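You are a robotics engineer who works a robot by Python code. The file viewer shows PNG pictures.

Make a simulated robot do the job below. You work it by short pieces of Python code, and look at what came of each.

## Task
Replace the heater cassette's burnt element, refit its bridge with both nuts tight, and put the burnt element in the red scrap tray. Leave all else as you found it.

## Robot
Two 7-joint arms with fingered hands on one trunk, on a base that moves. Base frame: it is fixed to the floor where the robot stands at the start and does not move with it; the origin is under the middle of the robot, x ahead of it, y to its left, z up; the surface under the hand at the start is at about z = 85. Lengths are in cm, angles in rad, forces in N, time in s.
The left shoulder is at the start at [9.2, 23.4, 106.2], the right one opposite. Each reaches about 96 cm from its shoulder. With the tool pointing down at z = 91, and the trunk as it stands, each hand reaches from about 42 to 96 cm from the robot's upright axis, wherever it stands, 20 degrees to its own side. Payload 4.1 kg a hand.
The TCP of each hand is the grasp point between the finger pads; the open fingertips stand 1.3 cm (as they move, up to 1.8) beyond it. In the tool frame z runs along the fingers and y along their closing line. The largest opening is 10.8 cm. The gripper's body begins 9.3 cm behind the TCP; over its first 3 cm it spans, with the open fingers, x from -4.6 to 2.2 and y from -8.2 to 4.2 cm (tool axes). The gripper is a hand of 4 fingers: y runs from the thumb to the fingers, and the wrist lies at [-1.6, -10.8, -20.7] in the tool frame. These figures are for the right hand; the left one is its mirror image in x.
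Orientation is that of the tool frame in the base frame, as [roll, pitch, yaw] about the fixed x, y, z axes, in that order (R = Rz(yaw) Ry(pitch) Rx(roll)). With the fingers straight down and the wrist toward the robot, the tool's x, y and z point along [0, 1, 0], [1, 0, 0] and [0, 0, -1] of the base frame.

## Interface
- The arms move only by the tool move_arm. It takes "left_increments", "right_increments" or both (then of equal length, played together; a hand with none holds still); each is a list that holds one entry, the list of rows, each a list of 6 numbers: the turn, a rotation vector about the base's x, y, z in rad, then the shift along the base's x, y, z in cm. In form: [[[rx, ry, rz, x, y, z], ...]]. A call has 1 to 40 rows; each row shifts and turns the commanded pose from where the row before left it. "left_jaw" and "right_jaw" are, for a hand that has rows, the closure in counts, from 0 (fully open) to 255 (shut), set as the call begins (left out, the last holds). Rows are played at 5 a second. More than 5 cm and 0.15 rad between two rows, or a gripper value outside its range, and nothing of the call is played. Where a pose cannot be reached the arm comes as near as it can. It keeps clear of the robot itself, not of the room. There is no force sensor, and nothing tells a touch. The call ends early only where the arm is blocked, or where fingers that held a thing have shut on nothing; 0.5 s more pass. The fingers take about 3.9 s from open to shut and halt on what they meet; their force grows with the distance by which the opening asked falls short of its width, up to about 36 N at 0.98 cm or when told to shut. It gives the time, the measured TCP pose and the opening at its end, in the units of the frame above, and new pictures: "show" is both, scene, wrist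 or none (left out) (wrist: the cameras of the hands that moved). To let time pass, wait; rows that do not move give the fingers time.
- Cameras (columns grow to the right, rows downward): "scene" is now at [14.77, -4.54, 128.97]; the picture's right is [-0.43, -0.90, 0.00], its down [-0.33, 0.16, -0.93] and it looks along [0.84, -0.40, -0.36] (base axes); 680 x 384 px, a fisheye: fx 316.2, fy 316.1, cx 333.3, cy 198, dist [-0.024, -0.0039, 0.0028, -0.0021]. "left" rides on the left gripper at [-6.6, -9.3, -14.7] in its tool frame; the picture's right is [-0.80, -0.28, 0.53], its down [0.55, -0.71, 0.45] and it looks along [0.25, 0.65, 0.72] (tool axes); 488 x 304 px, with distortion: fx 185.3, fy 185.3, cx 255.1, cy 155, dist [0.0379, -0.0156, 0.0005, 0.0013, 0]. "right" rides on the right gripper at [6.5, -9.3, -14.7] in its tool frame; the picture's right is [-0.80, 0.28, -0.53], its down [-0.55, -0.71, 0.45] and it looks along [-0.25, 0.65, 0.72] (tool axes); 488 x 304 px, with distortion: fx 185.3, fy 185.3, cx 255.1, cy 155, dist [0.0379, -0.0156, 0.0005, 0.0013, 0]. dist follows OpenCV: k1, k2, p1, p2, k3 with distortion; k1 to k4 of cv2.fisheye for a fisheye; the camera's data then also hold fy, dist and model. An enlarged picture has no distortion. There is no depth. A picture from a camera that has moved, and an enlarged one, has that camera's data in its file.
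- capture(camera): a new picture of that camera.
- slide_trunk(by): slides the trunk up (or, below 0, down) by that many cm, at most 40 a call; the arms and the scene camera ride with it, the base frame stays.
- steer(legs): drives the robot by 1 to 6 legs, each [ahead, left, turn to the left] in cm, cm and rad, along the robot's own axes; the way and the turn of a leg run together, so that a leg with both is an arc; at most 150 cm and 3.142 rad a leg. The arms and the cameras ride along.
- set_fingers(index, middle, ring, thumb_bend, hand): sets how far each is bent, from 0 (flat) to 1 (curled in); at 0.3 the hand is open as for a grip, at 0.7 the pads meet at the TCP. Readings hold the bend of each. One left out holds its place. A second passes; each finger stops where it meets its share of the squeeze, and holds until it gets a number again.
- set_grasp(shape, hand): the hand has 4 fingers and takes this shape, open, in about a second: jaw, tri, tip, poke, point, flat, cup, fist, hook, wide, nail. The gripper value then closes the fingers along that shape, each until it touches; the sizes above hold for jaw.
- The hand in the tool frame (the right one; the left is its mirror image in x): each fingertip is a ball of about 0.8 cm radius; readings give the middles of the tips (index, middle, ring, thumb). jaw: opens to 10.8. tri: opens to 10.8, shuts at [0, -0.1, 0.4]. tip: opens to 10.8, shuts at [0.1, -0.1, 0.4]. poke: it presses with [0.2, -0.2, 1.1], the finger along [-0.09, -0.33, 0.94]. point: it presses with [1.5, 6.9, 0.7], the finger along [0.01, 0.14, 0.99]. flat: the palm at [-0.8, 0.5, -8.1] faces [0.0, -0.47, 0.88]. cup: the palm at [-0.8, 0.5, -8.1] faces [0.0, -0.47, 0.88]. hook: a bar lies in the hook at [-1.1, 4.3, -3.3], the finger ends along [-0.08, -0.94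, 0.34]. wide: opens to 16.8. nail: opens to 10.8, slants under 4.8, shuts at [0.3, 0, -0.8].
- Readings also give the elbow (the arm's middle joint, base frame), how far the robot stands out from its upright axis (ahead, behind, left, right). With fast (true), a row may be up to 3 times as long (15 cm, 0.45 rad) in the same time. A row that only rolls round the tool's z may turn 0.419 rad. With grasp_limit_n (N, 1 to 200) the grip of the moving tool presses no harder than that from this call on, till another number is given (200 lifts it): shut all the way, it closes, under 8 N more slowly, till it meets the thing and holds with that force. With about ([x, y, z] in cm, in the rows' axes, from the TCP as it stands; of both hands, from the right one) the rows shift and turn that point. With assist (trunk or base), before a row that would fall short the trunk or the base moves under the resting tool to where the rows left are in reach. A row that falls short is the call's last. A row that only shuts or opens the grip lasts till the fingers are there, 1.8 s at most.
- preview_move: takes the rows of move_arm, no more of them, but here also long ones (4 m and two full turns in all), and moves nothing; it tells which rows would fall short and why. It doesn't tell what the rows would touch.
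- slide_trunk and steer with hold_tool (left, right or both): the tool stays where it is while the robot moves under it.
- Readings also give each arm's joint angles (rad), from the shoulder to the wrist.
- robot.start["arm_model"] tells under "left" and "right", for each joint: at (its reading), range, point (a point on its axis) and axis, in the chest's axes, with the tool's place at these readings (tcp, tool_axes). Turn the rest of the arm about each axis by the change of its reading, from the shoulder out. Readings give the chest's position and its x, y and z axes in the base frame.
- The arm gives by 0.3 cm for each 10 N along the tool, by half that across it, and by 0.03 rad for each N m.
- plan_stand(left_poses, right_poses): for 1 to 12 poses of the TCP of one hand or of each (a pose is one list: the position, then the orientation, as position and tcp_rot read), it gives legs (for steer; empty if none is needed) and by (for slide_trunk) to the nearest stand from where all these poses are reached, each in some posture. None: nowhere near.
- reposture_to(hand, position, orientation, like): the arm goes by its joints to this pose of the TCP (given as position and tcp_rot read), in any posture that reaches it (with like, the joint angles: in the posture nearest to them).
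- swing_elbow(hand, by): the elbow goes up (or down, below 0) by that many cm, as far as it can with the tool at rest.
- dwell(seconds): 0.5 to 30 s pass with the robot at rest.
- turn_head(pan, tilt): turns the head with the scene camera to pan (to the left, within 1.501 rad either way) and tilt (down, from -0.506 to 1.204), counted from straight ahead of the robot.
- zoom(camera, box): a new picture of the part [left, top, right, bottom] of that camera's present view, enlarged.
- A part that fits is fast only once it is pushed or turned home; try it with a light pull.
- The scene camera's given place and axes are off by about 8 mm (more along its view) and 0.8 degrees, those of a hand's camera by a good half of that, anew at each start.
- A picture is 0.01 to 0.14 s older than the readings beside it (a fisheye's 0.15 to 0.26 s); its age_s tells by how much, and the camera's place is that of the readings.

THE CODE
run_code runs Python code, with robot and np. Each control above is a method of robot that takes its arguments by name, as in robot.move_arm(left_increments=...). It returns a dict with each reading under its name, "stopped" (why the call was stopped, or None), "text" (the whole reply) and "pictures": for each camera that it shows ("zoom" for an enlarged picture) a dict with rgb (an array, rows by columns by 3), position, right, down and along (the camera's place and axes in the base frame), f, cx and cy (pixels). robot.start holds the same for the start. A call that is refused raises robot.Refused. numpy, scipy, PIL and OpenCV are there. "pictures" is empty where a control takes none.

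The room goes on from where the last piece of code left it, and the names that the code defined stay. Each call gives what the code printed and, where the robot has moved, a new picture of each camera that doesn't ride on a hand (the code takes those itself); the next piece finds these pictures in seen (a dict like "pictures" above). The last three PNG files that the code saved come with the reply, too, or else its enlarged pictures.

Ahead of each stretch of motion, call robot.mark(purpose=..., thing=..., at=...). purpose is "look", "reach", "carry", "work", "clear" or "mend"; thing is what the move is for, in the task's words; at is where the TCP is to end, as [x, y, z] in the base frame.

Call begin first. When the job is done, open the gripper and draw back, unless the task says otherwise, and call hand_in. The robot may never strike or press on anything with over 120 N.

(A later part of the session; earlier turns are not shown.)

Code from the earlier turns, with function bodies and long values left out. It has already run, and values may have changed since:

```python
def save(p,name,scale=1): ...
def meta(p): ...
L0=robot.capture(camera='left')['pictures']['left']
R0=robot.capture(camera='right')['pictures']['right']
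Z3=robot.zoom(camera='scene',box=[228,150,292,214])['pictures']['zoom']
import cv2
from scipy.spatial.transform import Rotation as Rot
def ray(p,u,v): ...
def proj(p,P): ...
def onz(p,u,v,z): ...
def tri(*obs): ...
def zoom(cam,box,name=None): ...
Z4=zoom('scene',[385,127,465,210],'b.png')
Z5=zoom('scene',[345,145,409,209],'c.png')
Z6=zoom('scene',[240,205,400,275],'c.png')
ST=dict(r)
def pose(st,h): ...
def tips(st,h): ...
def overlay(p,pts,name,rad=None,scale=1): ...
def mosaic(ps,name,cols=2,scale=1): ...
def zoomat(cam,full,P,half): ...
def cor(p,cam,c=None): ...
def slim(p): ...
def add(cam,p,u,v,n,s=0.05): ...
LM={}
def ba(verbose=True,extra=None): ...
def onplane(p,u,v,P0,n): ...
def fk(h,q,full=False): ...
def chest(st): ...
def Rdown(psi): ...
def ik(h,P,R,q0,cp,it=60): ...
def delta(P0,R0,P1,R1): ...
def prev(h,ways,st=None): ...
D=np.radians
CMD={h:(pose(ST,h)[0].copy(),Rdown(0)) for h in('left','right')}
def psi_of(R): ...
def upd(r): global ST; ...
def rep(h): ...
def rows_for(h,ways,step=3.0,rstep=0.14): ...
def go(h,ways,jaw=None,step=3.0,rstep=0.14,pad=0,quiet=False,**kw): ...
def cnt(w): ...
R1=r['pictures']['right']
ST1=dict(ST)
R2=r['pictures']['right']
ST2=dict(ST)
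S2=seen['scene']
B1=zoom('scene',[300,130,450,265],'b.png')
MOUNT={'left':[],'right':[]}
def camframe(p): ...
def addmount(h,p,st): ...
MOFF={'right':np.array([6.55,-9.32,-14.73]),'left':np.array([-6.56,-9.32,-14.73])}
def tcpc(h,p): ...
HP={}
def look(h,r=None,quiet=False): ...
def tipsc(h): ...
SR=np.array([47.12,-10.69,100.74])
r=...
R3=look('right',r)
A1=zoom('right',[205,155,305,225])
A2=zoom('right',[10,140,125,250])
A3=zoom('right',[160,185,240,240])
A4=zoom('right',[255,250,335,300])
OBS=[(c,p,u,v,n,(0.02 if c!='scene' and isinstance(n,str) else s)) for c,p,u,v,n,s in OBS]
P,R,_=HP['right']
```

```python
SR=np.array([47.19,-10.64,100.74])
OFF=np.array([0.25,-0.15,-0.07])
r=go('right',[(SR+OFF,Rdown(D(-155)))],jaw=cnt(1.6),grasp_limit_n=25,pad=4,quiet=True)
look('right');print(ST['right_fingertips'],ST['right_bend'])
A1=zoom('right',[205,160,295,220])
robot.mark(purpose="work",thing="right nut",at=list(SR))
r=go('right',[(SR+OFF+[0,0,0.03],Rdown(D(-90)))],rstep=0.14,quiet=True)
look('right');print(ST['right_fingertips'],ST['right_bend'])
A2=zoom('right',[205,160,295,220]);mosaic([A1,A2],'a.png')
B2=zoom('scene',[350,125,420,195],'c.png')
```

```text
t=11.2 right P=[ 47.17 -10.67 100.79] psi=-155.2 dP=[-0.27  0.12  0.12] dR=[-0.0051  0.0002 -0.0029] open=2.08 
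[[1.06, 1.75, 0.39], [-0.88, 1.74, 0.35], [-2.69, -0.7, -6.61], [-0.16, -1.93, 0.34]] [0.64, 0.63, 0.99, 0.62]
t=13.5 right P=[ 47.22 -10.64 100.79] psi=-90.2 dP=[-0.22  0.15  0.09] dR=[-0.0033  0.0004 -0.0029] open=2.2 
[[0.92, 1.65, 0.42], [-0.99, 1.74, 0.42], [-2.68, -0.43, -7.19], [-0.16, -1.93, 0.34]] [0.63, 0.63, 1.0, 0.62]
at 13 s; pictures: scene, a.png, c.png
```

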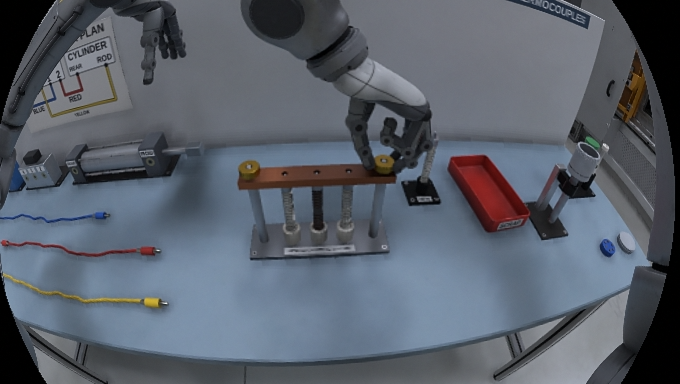

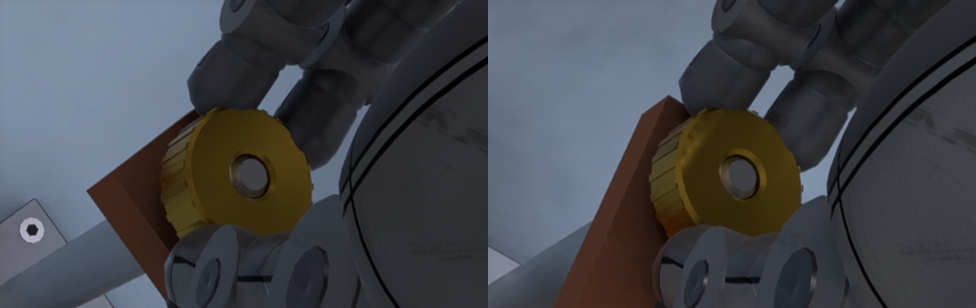

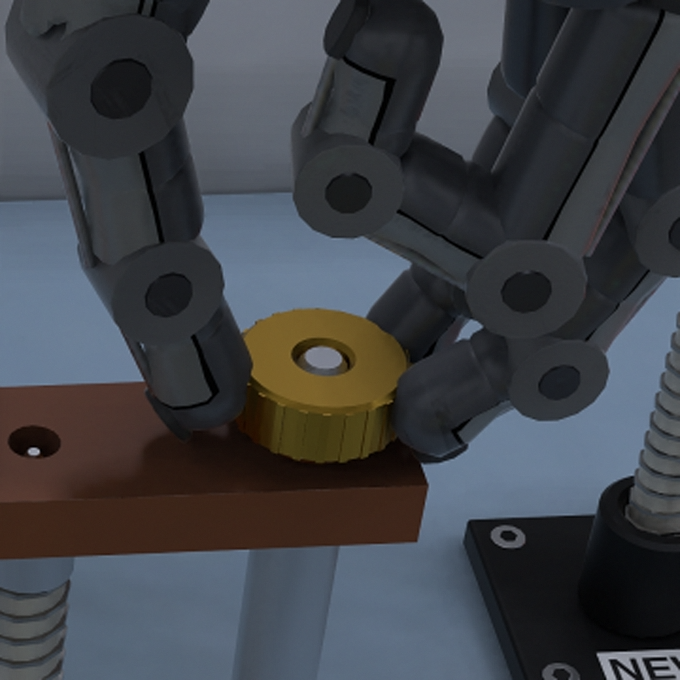

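```python
try:
    r=go('right',[(SR+OFF+[0,0,0.10],Rdown(D(55)))],rstep=0.33,quiet=True)
except robot.Refused as e:
    print('refused',e)
look('right');print(ST['right_fingertips'],ST['right_bend'],ST['right_joint angles'])
A3=zoom('right',[205,160,295,220]);mosaic([A1,A2,A3],'a.png')
B3=zoom('scene',[350,125,420,195],'c.png')
```

```text
t=15.6 right P=[ 47.19 -10.65 100.74] psi=55.3 dP=[-0.25  0.14 -0.03] dR=[-0.0069 -0.0071  0.006 ] open=2.15 
[[0.98, 1.71, 0.37], [-0.85, 1.73, 0.38], [-2.68, -0.43, -7.19], [-0.02, -1.83, 0.21]] [0.63, 0.63, 1.0, 0.62] [1.946, 1.36, -1.599, 2.1, -1.21, 0.831, -3.004]
at 16 s; pictures: scene, a.png, c.png
```

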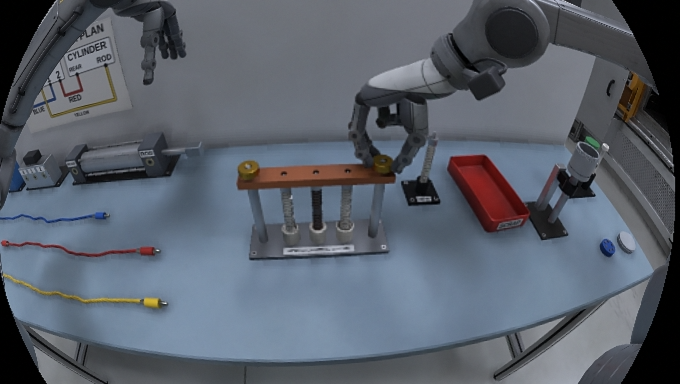

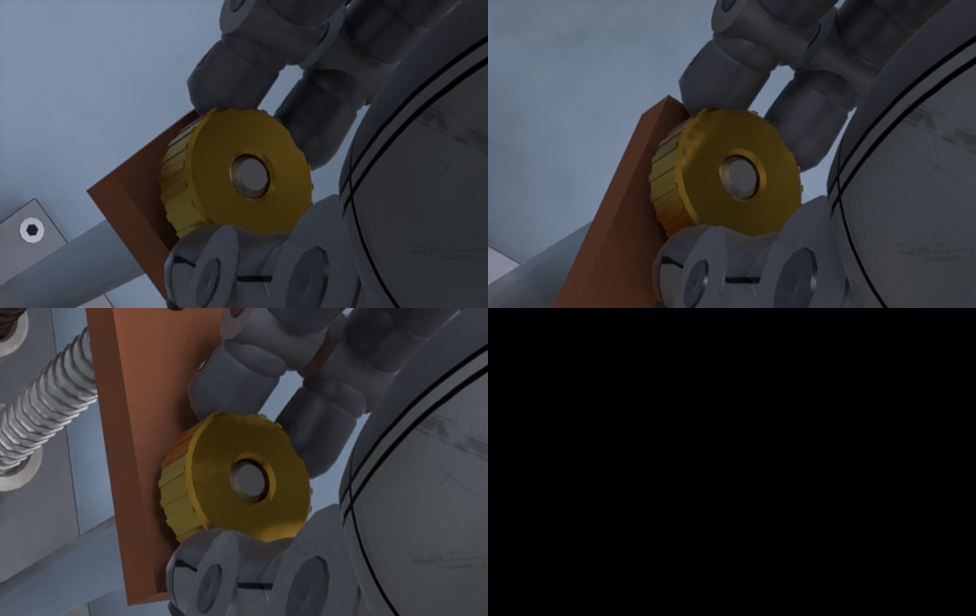

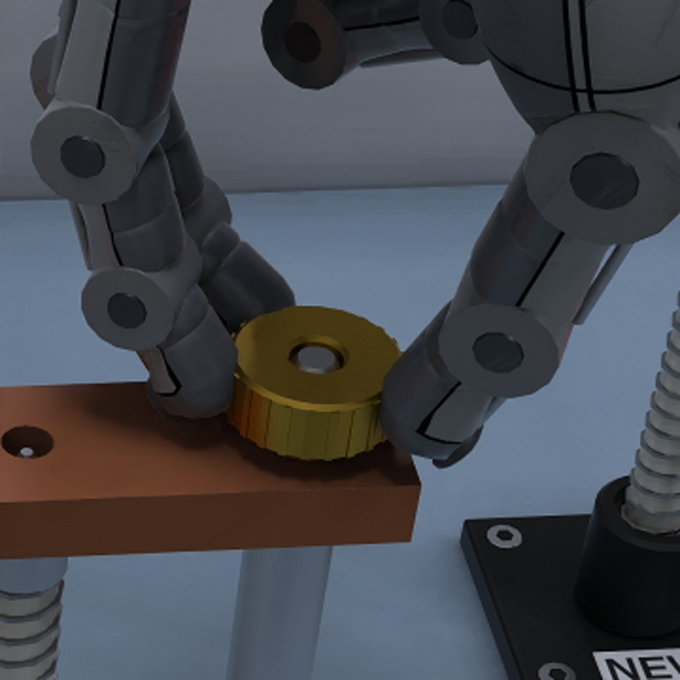

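```python
def goldmask(rgb):
    hsv=cv2.cvtColor(rgb,cv2.COLOR_RGB2HSV).astype(int)
    return (hsv[...,0]>=17)&(hsv[...,0]<=35)&(hsv[...,1]>110)&(hsv[...,2]>35)
def brownmask(rgb):
    hsv=cv2.cvtColor(rgb,cv2.COLOR_RGB2HSV).astype(int)
    return (hsv[...,0]<=14)&(hsv[...,1]>90)&(hsv[...,2]>25)
def nut_h(Z,S):
    c=cor(Z,'scene');dirn=np.array(S)-c['position'];dirn[2]=0;dirn/=np.linalg.norm(dirn)
    Pb=np.array([S[0]+1.4,S[1],100.8]);u,v=proj(c,Pb);u=int(round(u))
    g=goldmask(Z['rgb']);top=np.mean([np.argmax(g[:,k]) for k in range(u-8,u+9)])-0.5
    zt=onplane(c,u,top,Pb,np.array([1,0,0.]))[2]
    Pe=np.array([S[0]-1.5,S[1],98.05]);u2,v2=proj(c,Pe);u2=int(round(u2));v2=int(v2)
    b=brownmask(Z['rgb']);bot=np.mean([v2+15-np.argmax(b[v2+15::-1,k]) for k in range(u2-8,u2+9)])+0.5
    zb=onplane(c,u2,bot,Pe,np.array([1,0,0.]))[2]
    return round(zt,3),round(zb,3),round(zt-zb,3)
print(nut_h(Z5,SR),nut_h(B1,SR),nut_h(B2,SR),nut_h(B3,SR))
A_LO,A_HI=-175,50
def stroke_out(S,zg,rise,off_lo,off_hi,force=14):
    S=np.array([S[0],S[1],zg])
    go('right',[],jaw=cnt(3.9),pad=1,quiet=True)
    go('right',[(S+(off_lo+off_hi)/2+[0,0,0.1],Rdown(D((A_LO+A_HI)/2))),(S+off_lo,Rdown(D(A_LO)))],rstep=0.40,quiet=True)
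    look('right')
    go('right',[],jaw=cnt(1.4),grasp_limit_n=force,pad=1,quiet=True)
    look('right')
    go('right',[(S+(off_lo+off_hi)/2+[0,0,rise/2],Rdown(D((A_LO+A_HI)/2))),(S+off_hi+[0,0,rise],Rdown(D(A_HI)))],rstep=0.33,quiet=True)
    look('right')
OLO=np.array([0.26,-0.13,-0.10]);OHI=np.array([0.25,-0.14,0.03])
stroke_out(SR,100.83,0.15,OLO,OHI)
print(ST['right_joint angles'])
A4=zoom('right',[205,160,295,220]);mosaic([A1,A2,A3,A4],'a.png')
B3=zoom('scene',[350,125,420,195],'c.png');print(nut_h(B3,SR))
```

```text
(np.float64(100.619), np.float64(98.007), np.float64(2.612)) (np.float64(100.69), np.float64(98.134), np.float64(2.556)) (np.float64(100.722), np.float64(98.115), np.float64(2.607)) (np.float64(100.784), np.float64(98.113), np.float64(2.671))
t=20.5 right P=[ 47.3  -10.66 100.74] psi=-175.3 dP=[-0.15  0.11  0.01] dR=[-0.0059  0.0014 -0.0054] open=3.91 
t=22.5 right P=[ 47.09 -10.56 100.69] psi=-175.2 dP=[-0.36  0.21 -0.04] dR=[-0.0011  0.0023 -0.0038] open=2.19 
t=25.5 right P=[ 47.34 -10.78 101.07] psi=50.3 dP=[-0.1  -0.    0.06] dR=[-0.005  -0.0088  0.0047] open=2.13 
[1.944, 1.358, -1.562, 2.114, -1.285, 0.864, -2.852]
(np.float64(100.857), np.float64(98.088), np.float64(2.77))
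at 26 s; pictures: scene, a.png, c.png
```

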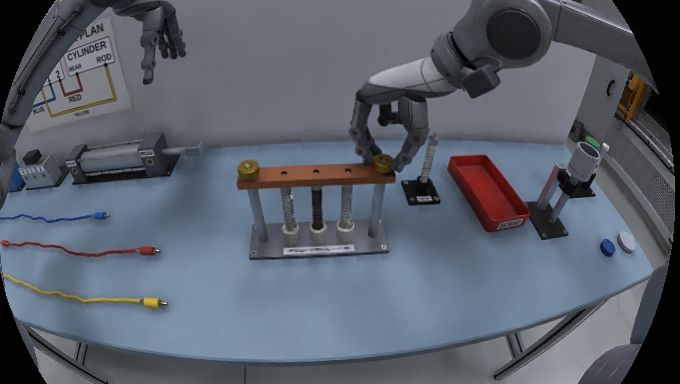

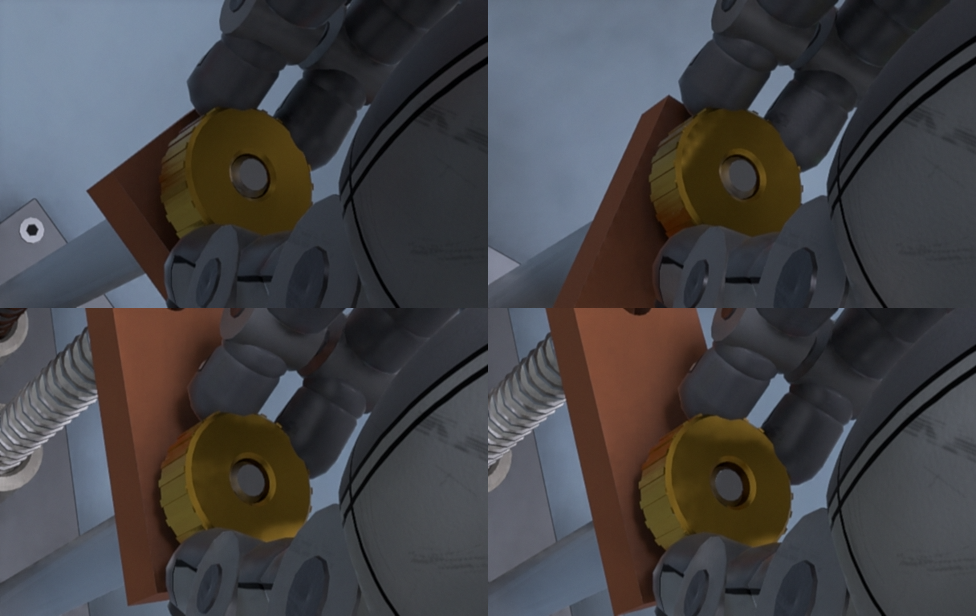

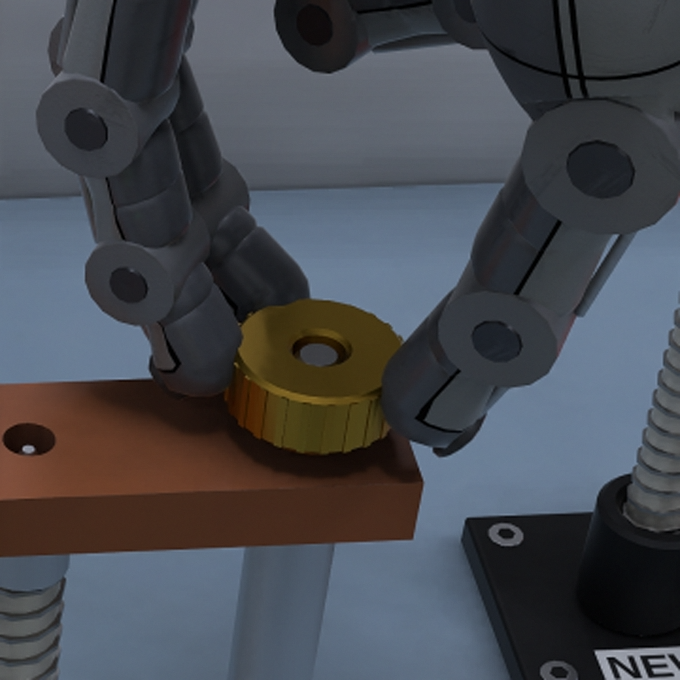

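```python
OLO=np.array([0.26,-0.14,0.0]);OHI=np.array([0.14,-0.04,-0.04])
H0=2.58;hs=[2.77];pics=[];hp=[]
for k in range(3):
    stroke_out(SR,100.66+hs[-1]-H0,0.25,OLO,OHI)
    B3=zoom('scene',[350,125,420,195]);h=nut_h(B3,SR);pics.append(B3);hp.append(zoom('right',[205,160,295,220]))
    hs.append(h[2]);print('height',h,round(hs[-1]-hs[-2],3))
    if ST['stopped'] or abs(hs[-1]-hs[-2]-0.095)>0.05: break
mosaic(pics,'c.png',cols=3,scale=0.7);mosaic(hp,'a.png')
```

```text
t=30.0 right P=[ 47.05 -10.57 100.94] psi=-174.9 dP=[-0.4   0.21  0.09] dR=[-0.0032 -0.0049  0.0009] open=3.86 
t=31.3 right P=[ 47.09 -10.57 100.76] psi=-174.9 dP=[-0.36  0.21 -0.09] dR=[-0.0024 -0.002   0.0015] open=2.14 
t=34.3 right P=[ 47.14 -10.56 101.  ] psi=50.2 dP=[-0.19  0.12 -0.06] dR=[ 0.0045 -0.002   0.0039] open=1.92 
height (np.float64(100.921), np.float64(98.08), np.float64(2.841)) 0.071
t=38.4 right P=[ 47.11 -10.64 100.92] psi=-175.0 dP=[-0.34  0.14  0.  ] dR=[-0.0044 -0.0042 -0.0005] open=3.87 
t=39.7 right P=[ 47.19 -10.64 100.88] psi=-174.8 dP=[-0.26  0.14 -0.04] dR=[ 0.0004 -0.0014  0.0041] open=2.16 
t=42.6 right P=[ 47.16 -10.55 101.2 ] psi=49.8 dP=[-0.17  0.13  0.06] dR=[ 0.001  -0.0038 -0.0027] open=1.97 
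height (np.float64(101.004), np.float64(98.08), np.float64(2.924)) 0.083
t=46.5 right P=[ 47.03 -10.69 101.02] psi=-175.0 dP=[-0.42  0.09  0.01] dR=[-0.0077  0.0041  0.0002] open=3.85 
t=47.9 right P=[ 47.21 -10.53 100.94] psi=-174.9 dP=[-0.24  0.25 -0.07] dR=[-0.0038  0.0047  0.0024] open=2.2 
t=50.8 right P=[ 47.27 -10.72 101.09] psi=50.2 dP=[-0.06 -0.04 -0.13] dR=[ 0.0038 -0.0059  0.0037] open=2.13 
height (np.float64(101.055), np.float64(98.085), np.float64(2.971)) 0.047
at 51 s; pictures: scene, c.png, a.png
```

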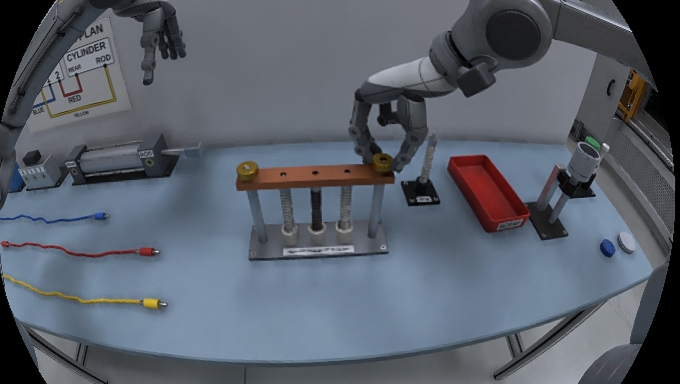

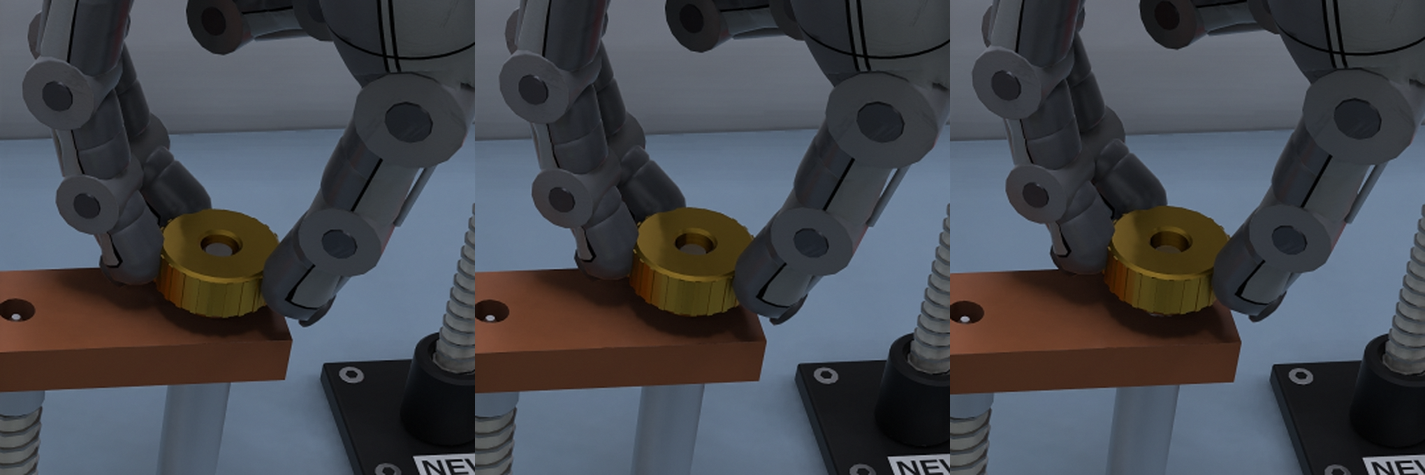

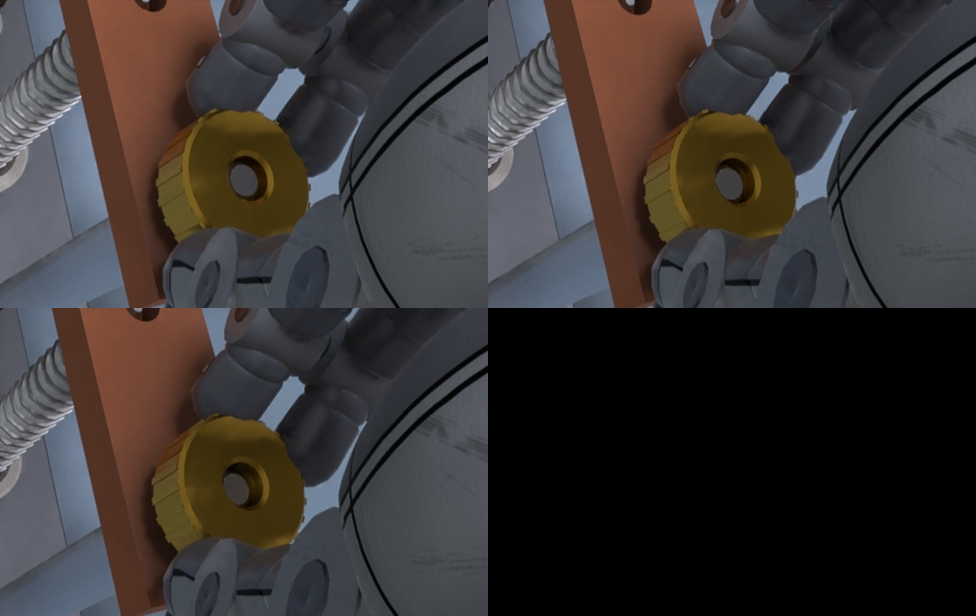

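```python
P,R=CMD['right']
go('right',[(P+[0,0,0.3],R)],quiet=True);look('right')
B3=zoom('scene',[350,125,420,195],'c.png');print(nut_h(B3,SR))
mosaic([hp[-1],zoom('right',[205,160,295,220])],'a.png')
```

```text
t=51.5 right P=[ 47.17 -10.61 101.19] psi=50.1 dP=[-0.16  0.07 -0.32] dR=[ 0.0054 -0.0023  0.0026] open=2.12 
(np.float64(101.076), np.float64(98.112), np.float64(2.964))
at 52 s; pictures: scene, c.png, a.png
```

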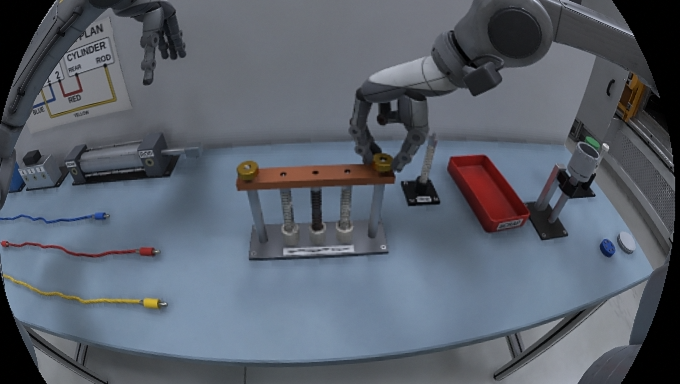

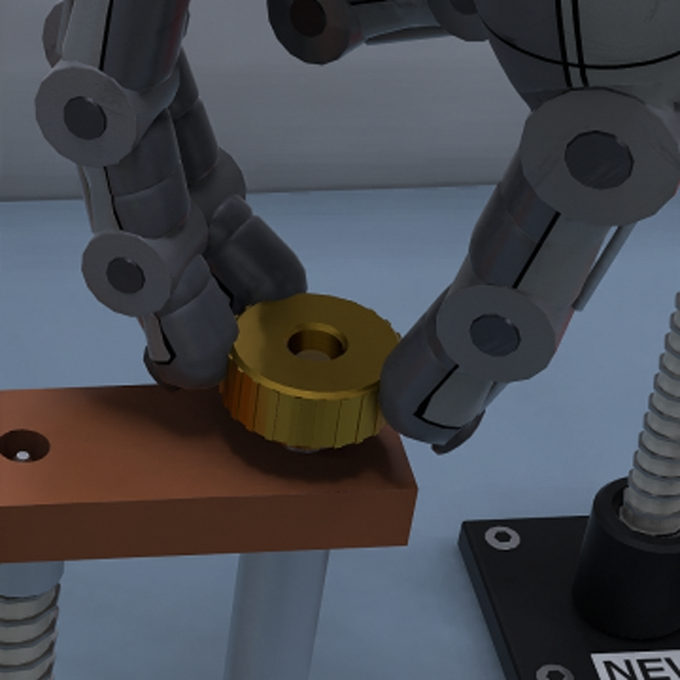

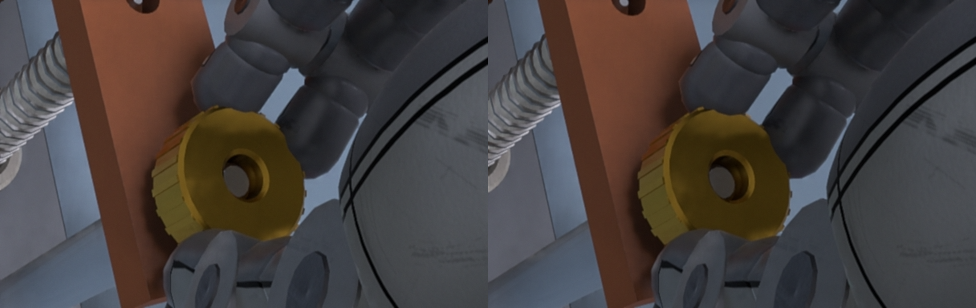

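```python
OLO=np.array([0.30,-0.16,0.03]);OHI=np.array([0.15,-0.06,0.0])
pics=[];hp=[]
for k in range(5):
    stroke_out(SR,100.64+hs[-1]-H0,0.28,OLO,OHI)
    B3=zoom('scene',[350,125,420,195]);h=nut_h(B3,SR);pics.append(B3);hp.append(zoom('right',[205,160,295,220]))
    hs.append(h[2]);print('height',h,round(hs[-1]-hs[-2],3))
    if ST['stopped'] or abs(hs[-1]-hs[-2]-0.078)>0.055: break
mosaic(pics,'c.png',cols=3,scale=0.7);mosaic(hp,'a.png')
```

```text
t=55.5 right P=[ 47.05 -10.7  101.2 ] psi=-175.0 dP=[-0.44  0.1   0.14] dR=[-0.0024  0.0002  0.0002] open=3.98 
t=57.5 right P=[ 47.16 -10.54 101.28] psi=-174.9 dP=[-0.33  0.26  0.22] dR=[0.0006 0.0033 0.0023] open=1.96 
t=60.6 right P=[ 47.24 -10.58 101.24] psi=50.0 dP=[-0.1   0.12 -0.07] dR=[ 0.0002 -0.0003 -0.0005] open=1.93 
height (np.float64(101.138), np.float64(98.094), np.float64(3.044)) 0.073
t=65.0 right P=[ 47.07 -10.49 101.25] psi=-174.9 dP=[-0.42  0.31  0.12] dR=[-0.0066 -0.0011  0.0009] open=3.97 
t=67.2 right P=[ 47.08 -10.44 101.28] psi=-174.8 dP=[-0.41  0.36  0.14] dR=[-0.0021  0.      0.0037] open=1.91 
t=70.1 right P=[ 47.31 -10.69 101.47] psi=50.2 dP=[-0.03  0.01  0.08] dR=[ 0.0017 -0.0046  0.0028] open=2.02 
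height (np.float64(101.398), np.float64(98.077), np.float64(3.321)) 0.277
at 70 s; pictures: scene, c.png, a.png
```

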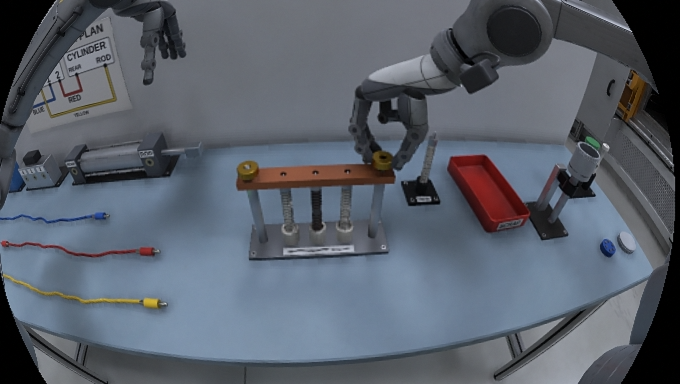

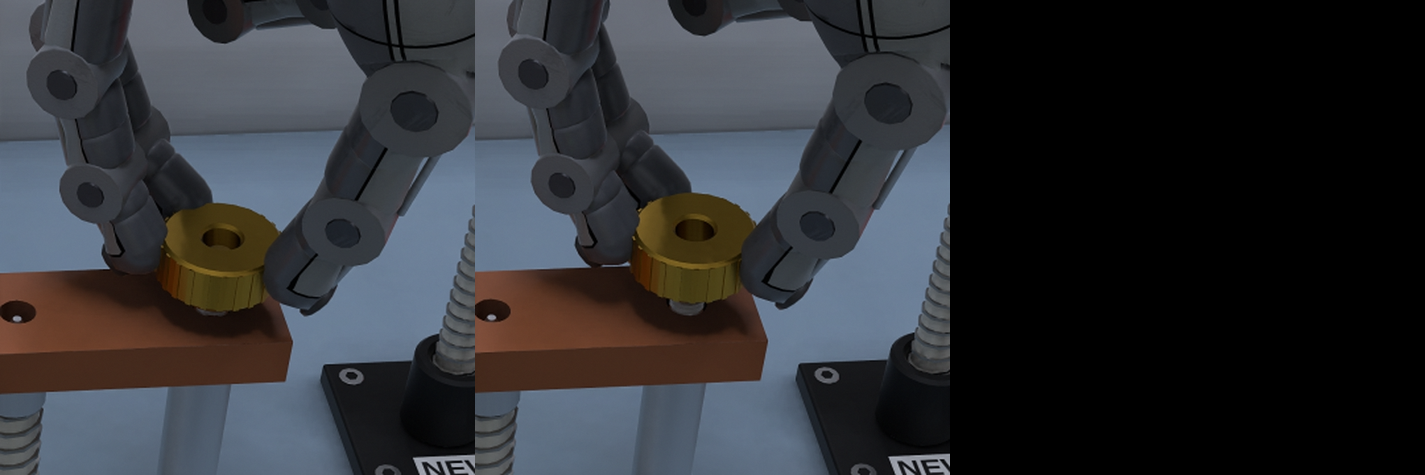

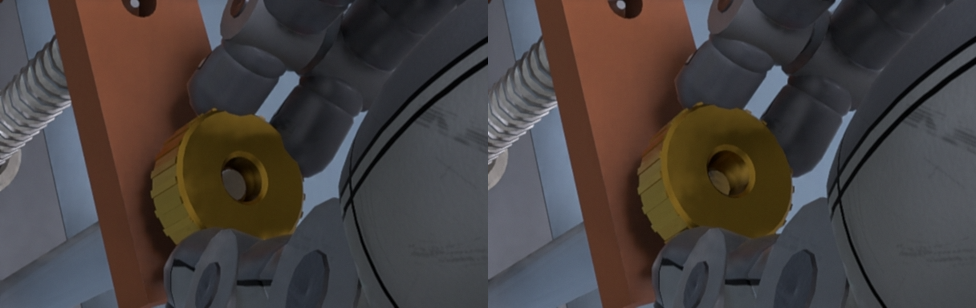

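```python
robot.mark(purpose="carry",thing="right nut",at=[47,-24,86.9])
P,R=CMD['right']
go('right',[(P+[-0.05,0.03,1.2],R,0.5),(P+[0,0,2.6],R,1.4)],quiet=True);R4=look('right')
B3=zoom('scene',[350,115,420,185],'c.png');print(meta(B3))
A5=zoom('right',[200,160,295,230]);save(A5,'a.png',2)
for spot in ([47,-24],[47,-18.5],[38,4]):
  for a in (-15,0,25,50):
    x=prev('right',[(spot+[103],Rdown(D(a))),(spot+[95],Rdown(D(a))),(spot+[86.7],Rdown(D(a)))]);print(spot,a,x['text'].split('\n')[0][:200])
print(ST['right_fingertips'])
```

```text
t=72.4 right P=[ 47.24 -10.46 104.24] psi=50.1 dP=[-0.1   0.24  0.26] dR=[0.0022 0.0011 0.0013] open=2.04 
{'position': [14.52, -0.89, 125.25], 'right': [-0.0984, -0.9951, 0.0004], 'down': [-0.6813, 0.0671, -0.7289], 'along': [0.7253, -0.072, -0.6846], 'f': 2536.7, 'cx': -93.6, 'cy': 743.3, 'age_s': 0.221}
[47, -24] -15 every row is in reach
[47, -24] 0 every row is in reach
[47, -24] 25 every row is in reach
[47, -24] 50 right hand would fall short: row 1, 2, 3 (row 1: joint 7 at its end (1 is at the shoulder); short by 1.4 cm and 0.017 rad; another posture of the arm reaches the last pose; with assist the robot looks
[47, -18.5] -15 every row is in reach
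[47, -18.5] 0 every row is in reach
[47, -18.5] 25 every row is in reach
[47, -18.5] 50 every row is in reach
[38, 4] -15 every row is in reach
[38, 4] 0 every row is in reach
[38, 4] 25 every row is in reach
[38, 4] 50 every row is in reach
[[0.93, 1.69, 0.43], [-0.95, 1.65, 0.43], [-2.64, -0.4, -7.15], [-0.07, -2.03, 0.27]]
at 72 s; pictures: scene, c.png, a.png
```

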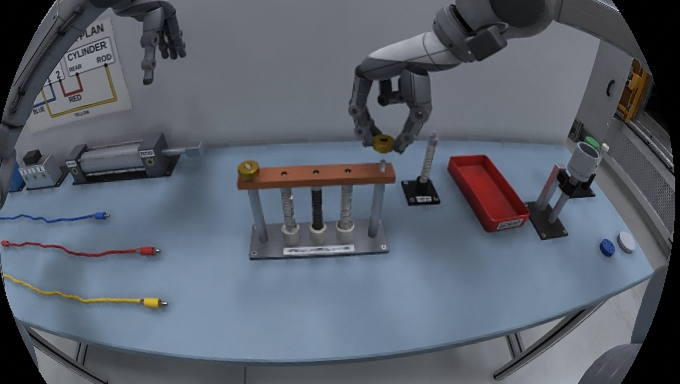

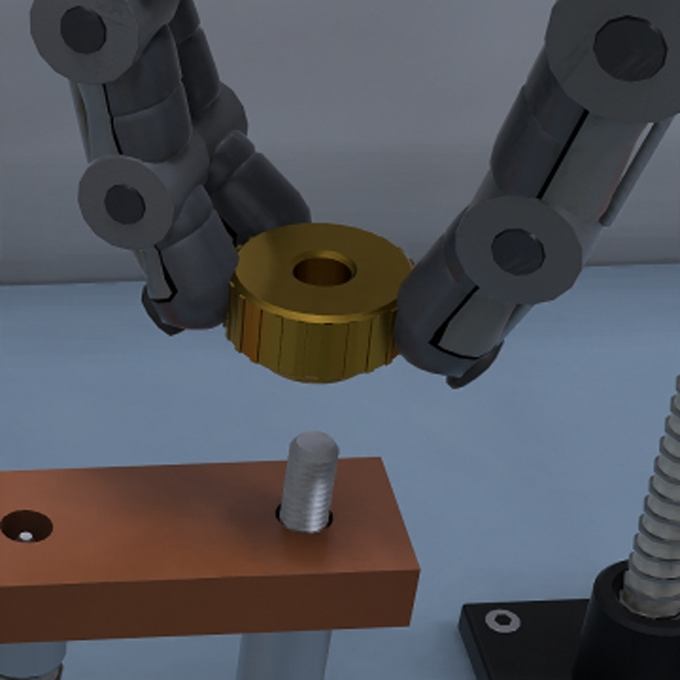

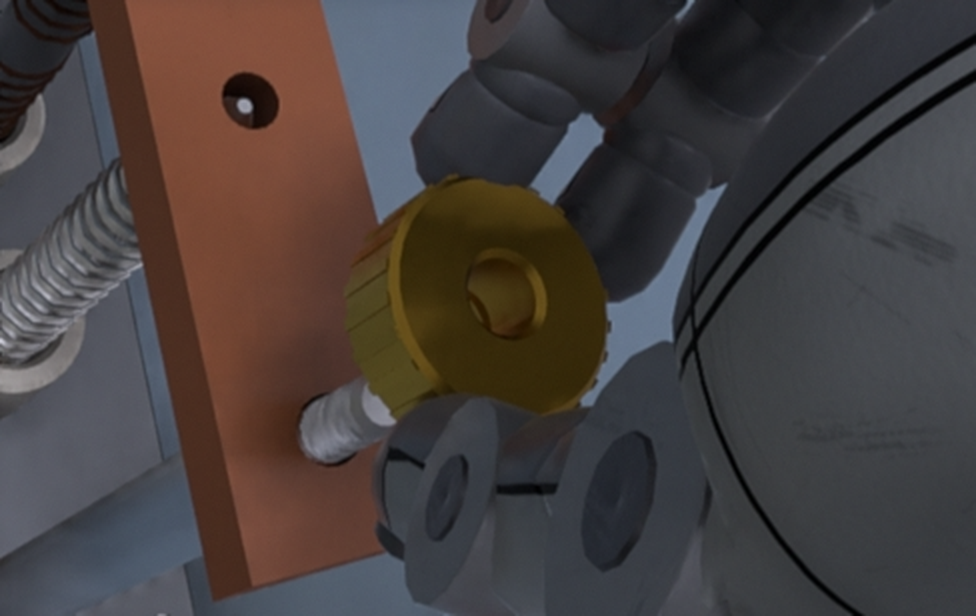

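```python
N,e=tri((cor(B3,'scene'),324,268.5),(cor(A5,'right'),253.3,146.8));P,R,_=HP['right'];print(N,e,R.T@(N-P))
c6=cor(Z6,'scene');T=onz(c6,629,381,85.95);print(T,onplane(c6,627,393.5,T,np.array([1,0,0.])))
T=onz(c6,43,416,85.95);print(T,onplane(c6,46,427.5,T,np.array([1,0,0.])))
c4=cor(Z4,'scene');T=onz(c4,442,614,85.95);print(T,onplane(c4,436,634,T,np.array([1,0,0.])))
T=onz(c4,182,626,85.95);print(T,onplane(c4,181,646,T,np.array([1,0,0.])))
add('right',A5,122.5,52.5,'pinR',0.02)
save(R4,'b.png',2)
for n in ('pinM','cBL'): print(n,proj(cor(R4,'right'),LM[n]))
SLg=LM['pinM']*2-LM['studR'];SLg[2]=100.76
A6=zoomat('right',cor(R4,'right'),SLg,(40,25));save(A6,'a.png',2);print(proj(cor(A6,'right'),SLg))
B6=zoom('scene',[228,150,292,214],'c.png');print(proj(cor(B6,'scene'),SLg))
```

```text
[ 47.13 -10.34 104.09] [0.04, 0.04] [0.16192762 0.02567258 0.1544696 ]
[ 43.64685549 -12.66847338  85.95      ] [ 43.64685549 -12.69553515  85.17026621]
[43.86333819  9.09278474 85.95      ] [43.86333819  9.11012043 85.23696066]
[ 53.68295577 -24.88036968  85.95      ] [ 53.68295577 -24.90431717  85.27836687]
[ 53.77900181 -18.54465591  85.95      ] [ 53.77900181 -18.64106392  85.27392608]
pinM [212.48394456 142.43529668]
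cBL [190.08046652 130.30324857]
[243.39035169 153.38453086]
[248.69740981 219.56986914]
at 72 s; pictures: b.png, a.png, c.png
```

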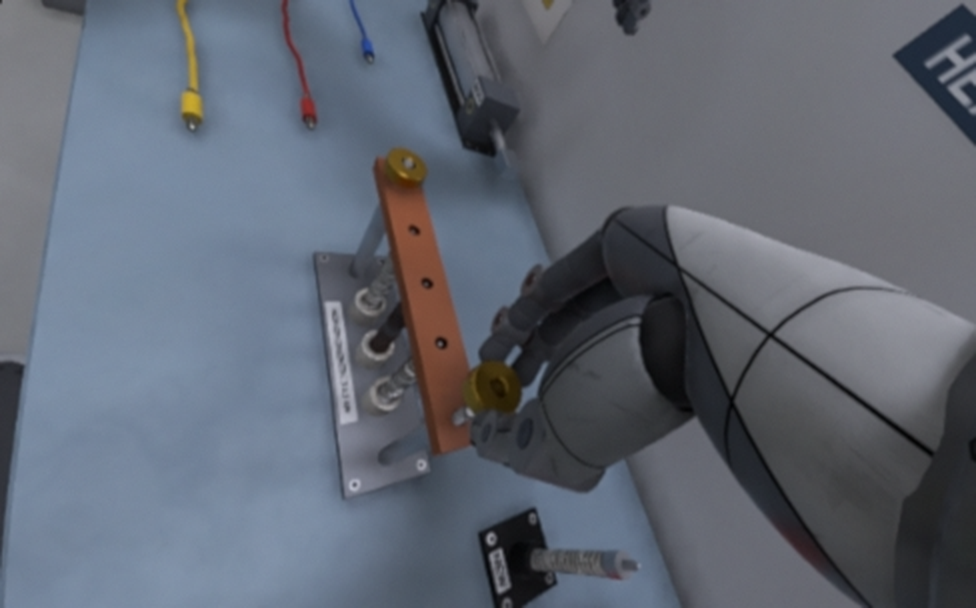

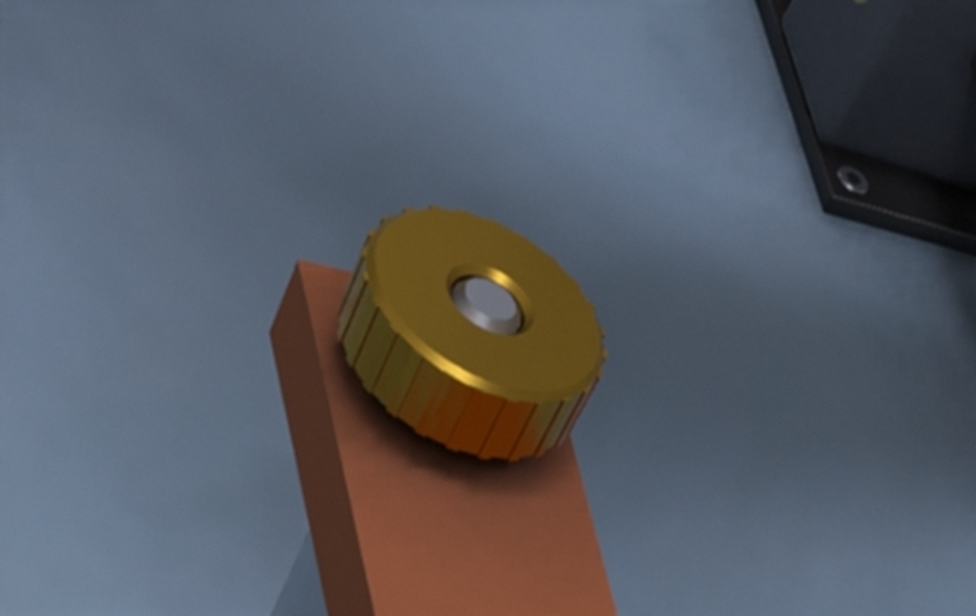

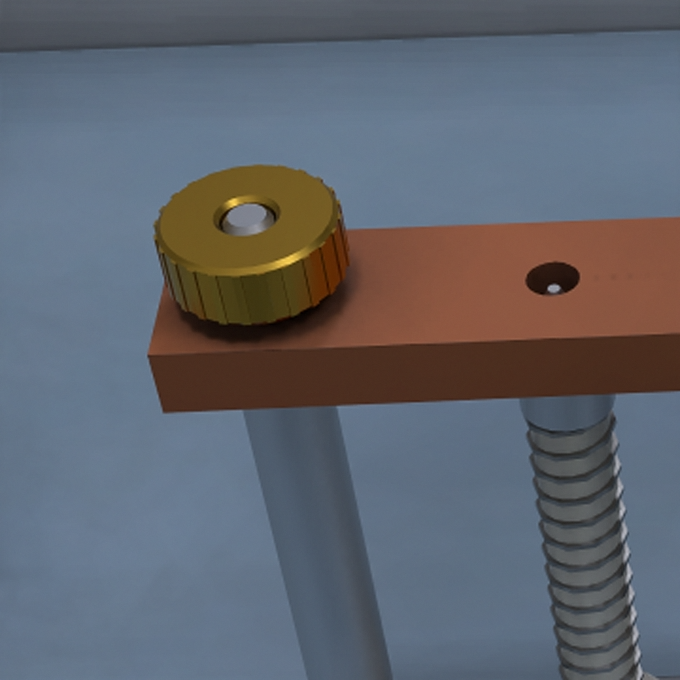

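```python
add('right',A6,245,150.5,'studL',0.02);add('scene',B6,247.5,215,'studL');add('scene',Z3,240,221,'studL')
add('right',A6,149,130.5,'brFL',0.02);add('scene',B6,149,355,'brFL')
ba(False);print({k:np.round(v,2) for k,v in LM.items()})
go('right',[([46.3,-19,103.5],Rdown(D(30))),([46,-23.5,98],Rdown(D(15))),([46,-24,90],Rdown(D(10))),([46,-24,87.3],Rdown(D(10)),1.4)],step=3.5,quiet=True);look('right')
B3=zoomat('scene',S2,HP['right'][0],36);save(B3,'c.png')
```

```text
{'cBL': array([49.91,  8.35, 86.08]), 'cBR': array([ 49.86, -12.09,  85.96]), 'nFL': array([ 54.69, -19.49,  85.98]), 'nFR': array([ 54.66, -24.27,  85.98]), 'ntip': array([ 57.07, -21.92,  99.03]), 'brFR': array([ 45.69, -12.22,  99.25]), 'cFR': array([ 44.5 , -12.01,  85.99]), 'nBL': array([ 59.47, -19.52,  86.01]), 'pinM': array([47.28, -1.9 , 99.08]), 'pinR': array([47.25, -6.07, 99.11]), 'studR': array([ 47.2 , -10.65, 100.76]), 'nBR': array([ 59.43, -24.28,  86.02]), 'brFL': array([45.85,  8.45, 99.38]), 'studL': array([ 47.36,   6.9 , 100.82])}
t=75.1 right P=[ 45.76 -23.83  87.3 ] psi=10.0 dP=[-0.24  0.17 -0.  ] dR=[ 0.0016  0.0035 -0.0005] open=2.03
at 75 s; pictures: scene, c.png
```

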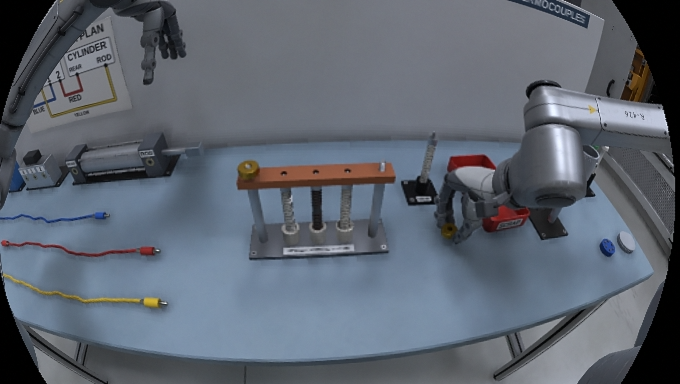

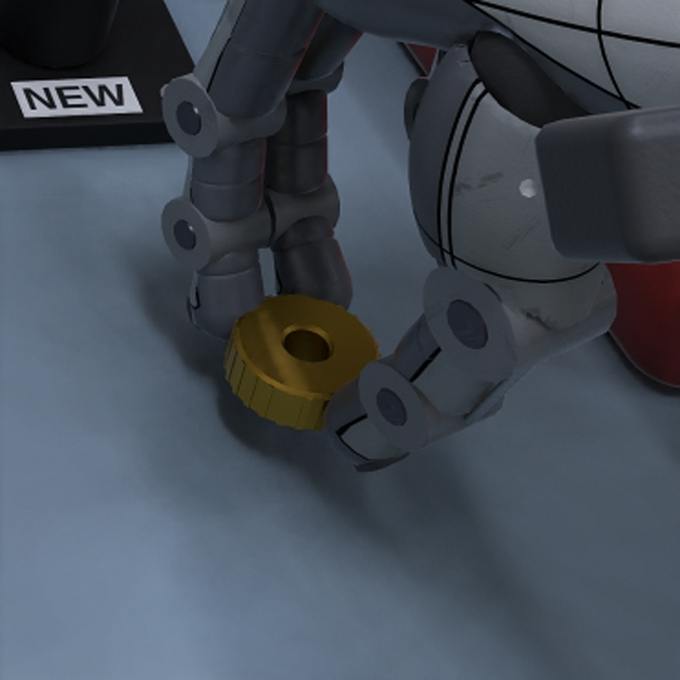

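```python
go('right',[([46,-24,86.7],Rdown(D(10)),0.3)],quiet=True);look('right')
robot.mark(purpose="clear",thing="right nut",at=[46,-24,92])
go('right',[],jaw=cnt(4.3),pad=1,quiet=True);look('right')
B3=zoomat('scene',S2,HP['right'][0],36);save(B3,'c.png')
A5=zoom('right',[200,160,295,230]);save(A5,'a.png',2)
def prev2(wl,wr):
    a={}
    for h,ways in (('left',wl),('right',wr)):
        P,R=CMD[h];rows=[]
        for P1,R1 in ways:
            rows.append([float(x) for x in delta(P,R,P1,R1)]);P,R=np.array(P1,float),R1
        a[h+'_increments']=[rows]
    return robot.preview_move(**a)
SL=np.array([47.36,6.88,100.78])
for lp in ([60,32,111],[58,38,110]):
    wr=[([46,-22,106],Rdown(0)),(SL+[0,0,5],Rdown(D(-60)))]+[(SL,Rdown(D(a))) for a in (-90,-120,-150,-175,-120,-60,0,30,50,65)]
    print(lp,prev2([(lp,Rdown(0))]*len(wr),wr)['text'][:400])
```

```text
t=76.0 right P=[ 45.79 -23.82  86.72] psi=9.9 dP=[-0.21  0.18  0.02] dR=[ 0.0017  0.0041 -0.0019] open=2.0 
t=77.4 right P=[ 45.8  -23.84  86.75] psi=9.9 dP=[-0.2   0.16  0.05] dR=[ 0.0019  0.0035 -0.002 ] open=4.21 
[60, 32, 111] every row is in reach
left fingertips at the last pose, as now bent (base frame): [[66.0, 31.2, 110.7], [66.1, 33.1, 110.7], [66.1, 34.9, 111.1], [53.8, 32.8, 110.9]]
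right fingertips at the last pose, as now bent (base frame): [[47.4, 10.1, 100.3], [49.2, 9.3, 100.4], [49.3, 5.2, 106.9], [46.0, 4.2, 100.5]]
[58, 38, 110] every row is in reach
left fingertips at the last pose, as now bent (base frame): [[64.0, 37.2, 109.7], [64.1, 39.1, 109.7], [64.1, 40.9, 110.1], [51.8, 38.8, 109.9]]
right fingertips at the last pose, as now bent (base frame): [[47.4, 10.1, 100.3], [49.2, 9.3, 100.4], [49.3, 5.2, 106.9], [46.0, 4.2, 100.5]]
at 77 s; pictures: scene, c.png, a.png
```

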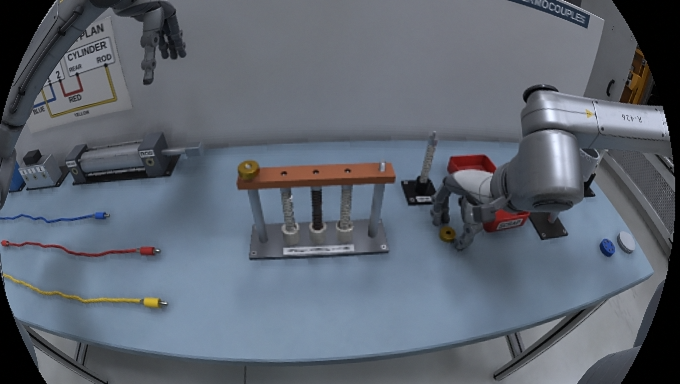

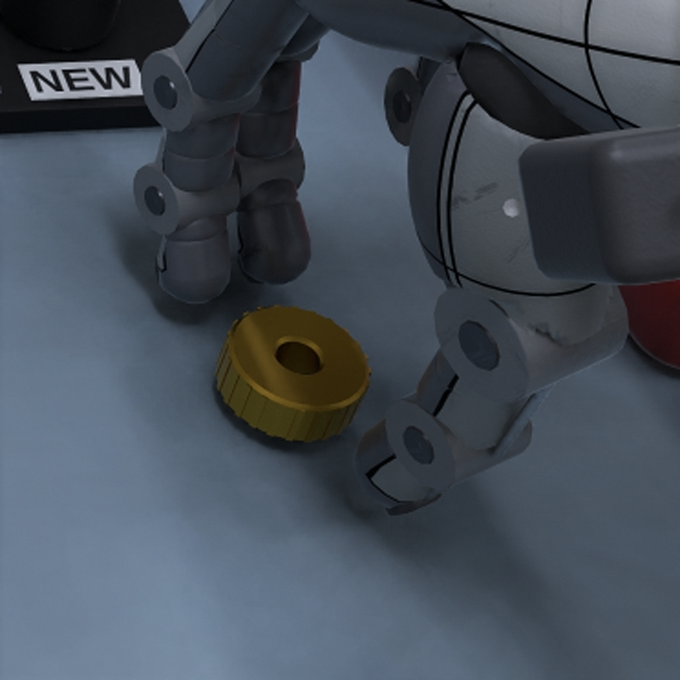

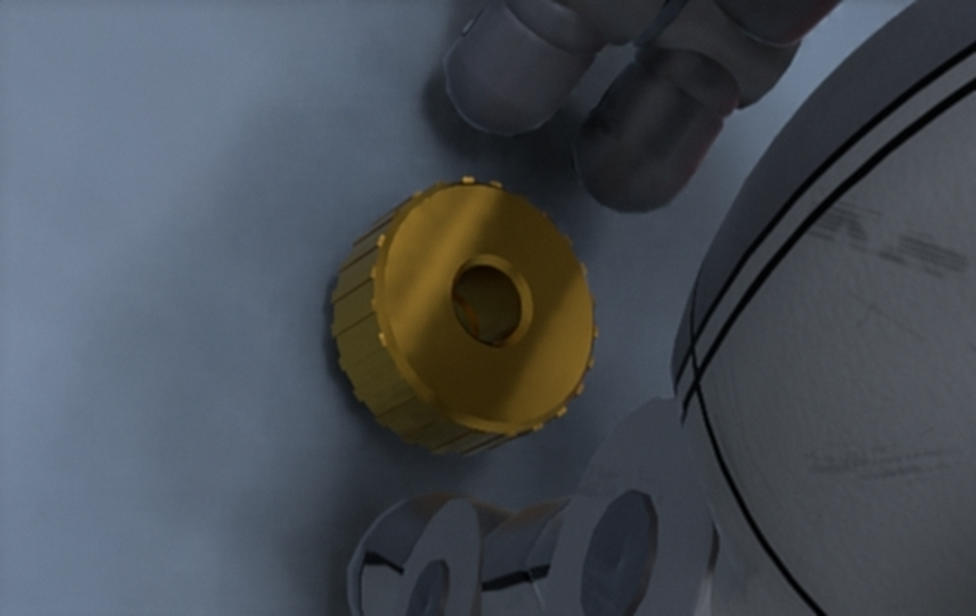

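```python
NR_T,e=tri((cor(B3,'scene'),300,355),(cor(A5,'right'),246,150.5));print(NR_T,e, onz(cor(A5,'right'),246,150.5,86.62))
def go2(wl,wr,jl=None,jr=None,step=3.0,rstep=0.14,**kw):
    rl,el=rows_for('left',wl,step,rstep);rr,er=rows_for('right',wr,step,rstep)
    n=max(len(rl),len(rr));rl+=[[0.]*6]*(n-len(rl));rr+=[[0.]*6]*(n-len(rr))
    a=dict(left_increments=[rl],right_increments=[rr])
    if jl is not None:a['left_jaw']=jl
    if jr is not None:a['right_jaw']=jr
    r=upd(robot.move_arm(**a,**kw));CMD['left']=el;CMD['right']=er
    if r['stopped']: print(r['text'])
    return r
robot.mark(purpose="reach",thing="left nut",at=list(SL))
OLO=np.array([0.30,-0.16,-0.05])
go2([([60,34,111],Rdown(0),1.5)],[([46,-23.5,96],Rdown(D(0))),([46,-21,103],Rdown(D(-15))),([46.5,-14,106],Rdown(D(-45))),(SL+OLO+[0,-3,4.5],Rdown(D(-140))),(SL+OLO+[0,0,2.2],Rdown(D(-175)))],step=3.5,rstep=0.145)
R5=look('right');save(R5,'b.png',2)
A5=zoom('right',[190,160,295,240]);overlay(cor(A5,'right'),[LM['studL']],'a.png',None,2);print(ST['right_joint angles'])
```

```text
[ 45.78 -23.59  86.49] [0.05, 0.05] [ 45.64112989 -23.56490533  86.62      ]
t=83.9 right P=[ 47.37   6.99 103.  ] psi=-174.9 dP=[-0.29  0.27  0.07] dR=[-0.0007  0.0009  0.0021] open=4.27 
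[2.3, 0.412, -2.178, 1.288, -0.106, 1.684, 0.663]
at 84 s; pictures: scene, b.png, a.png
```

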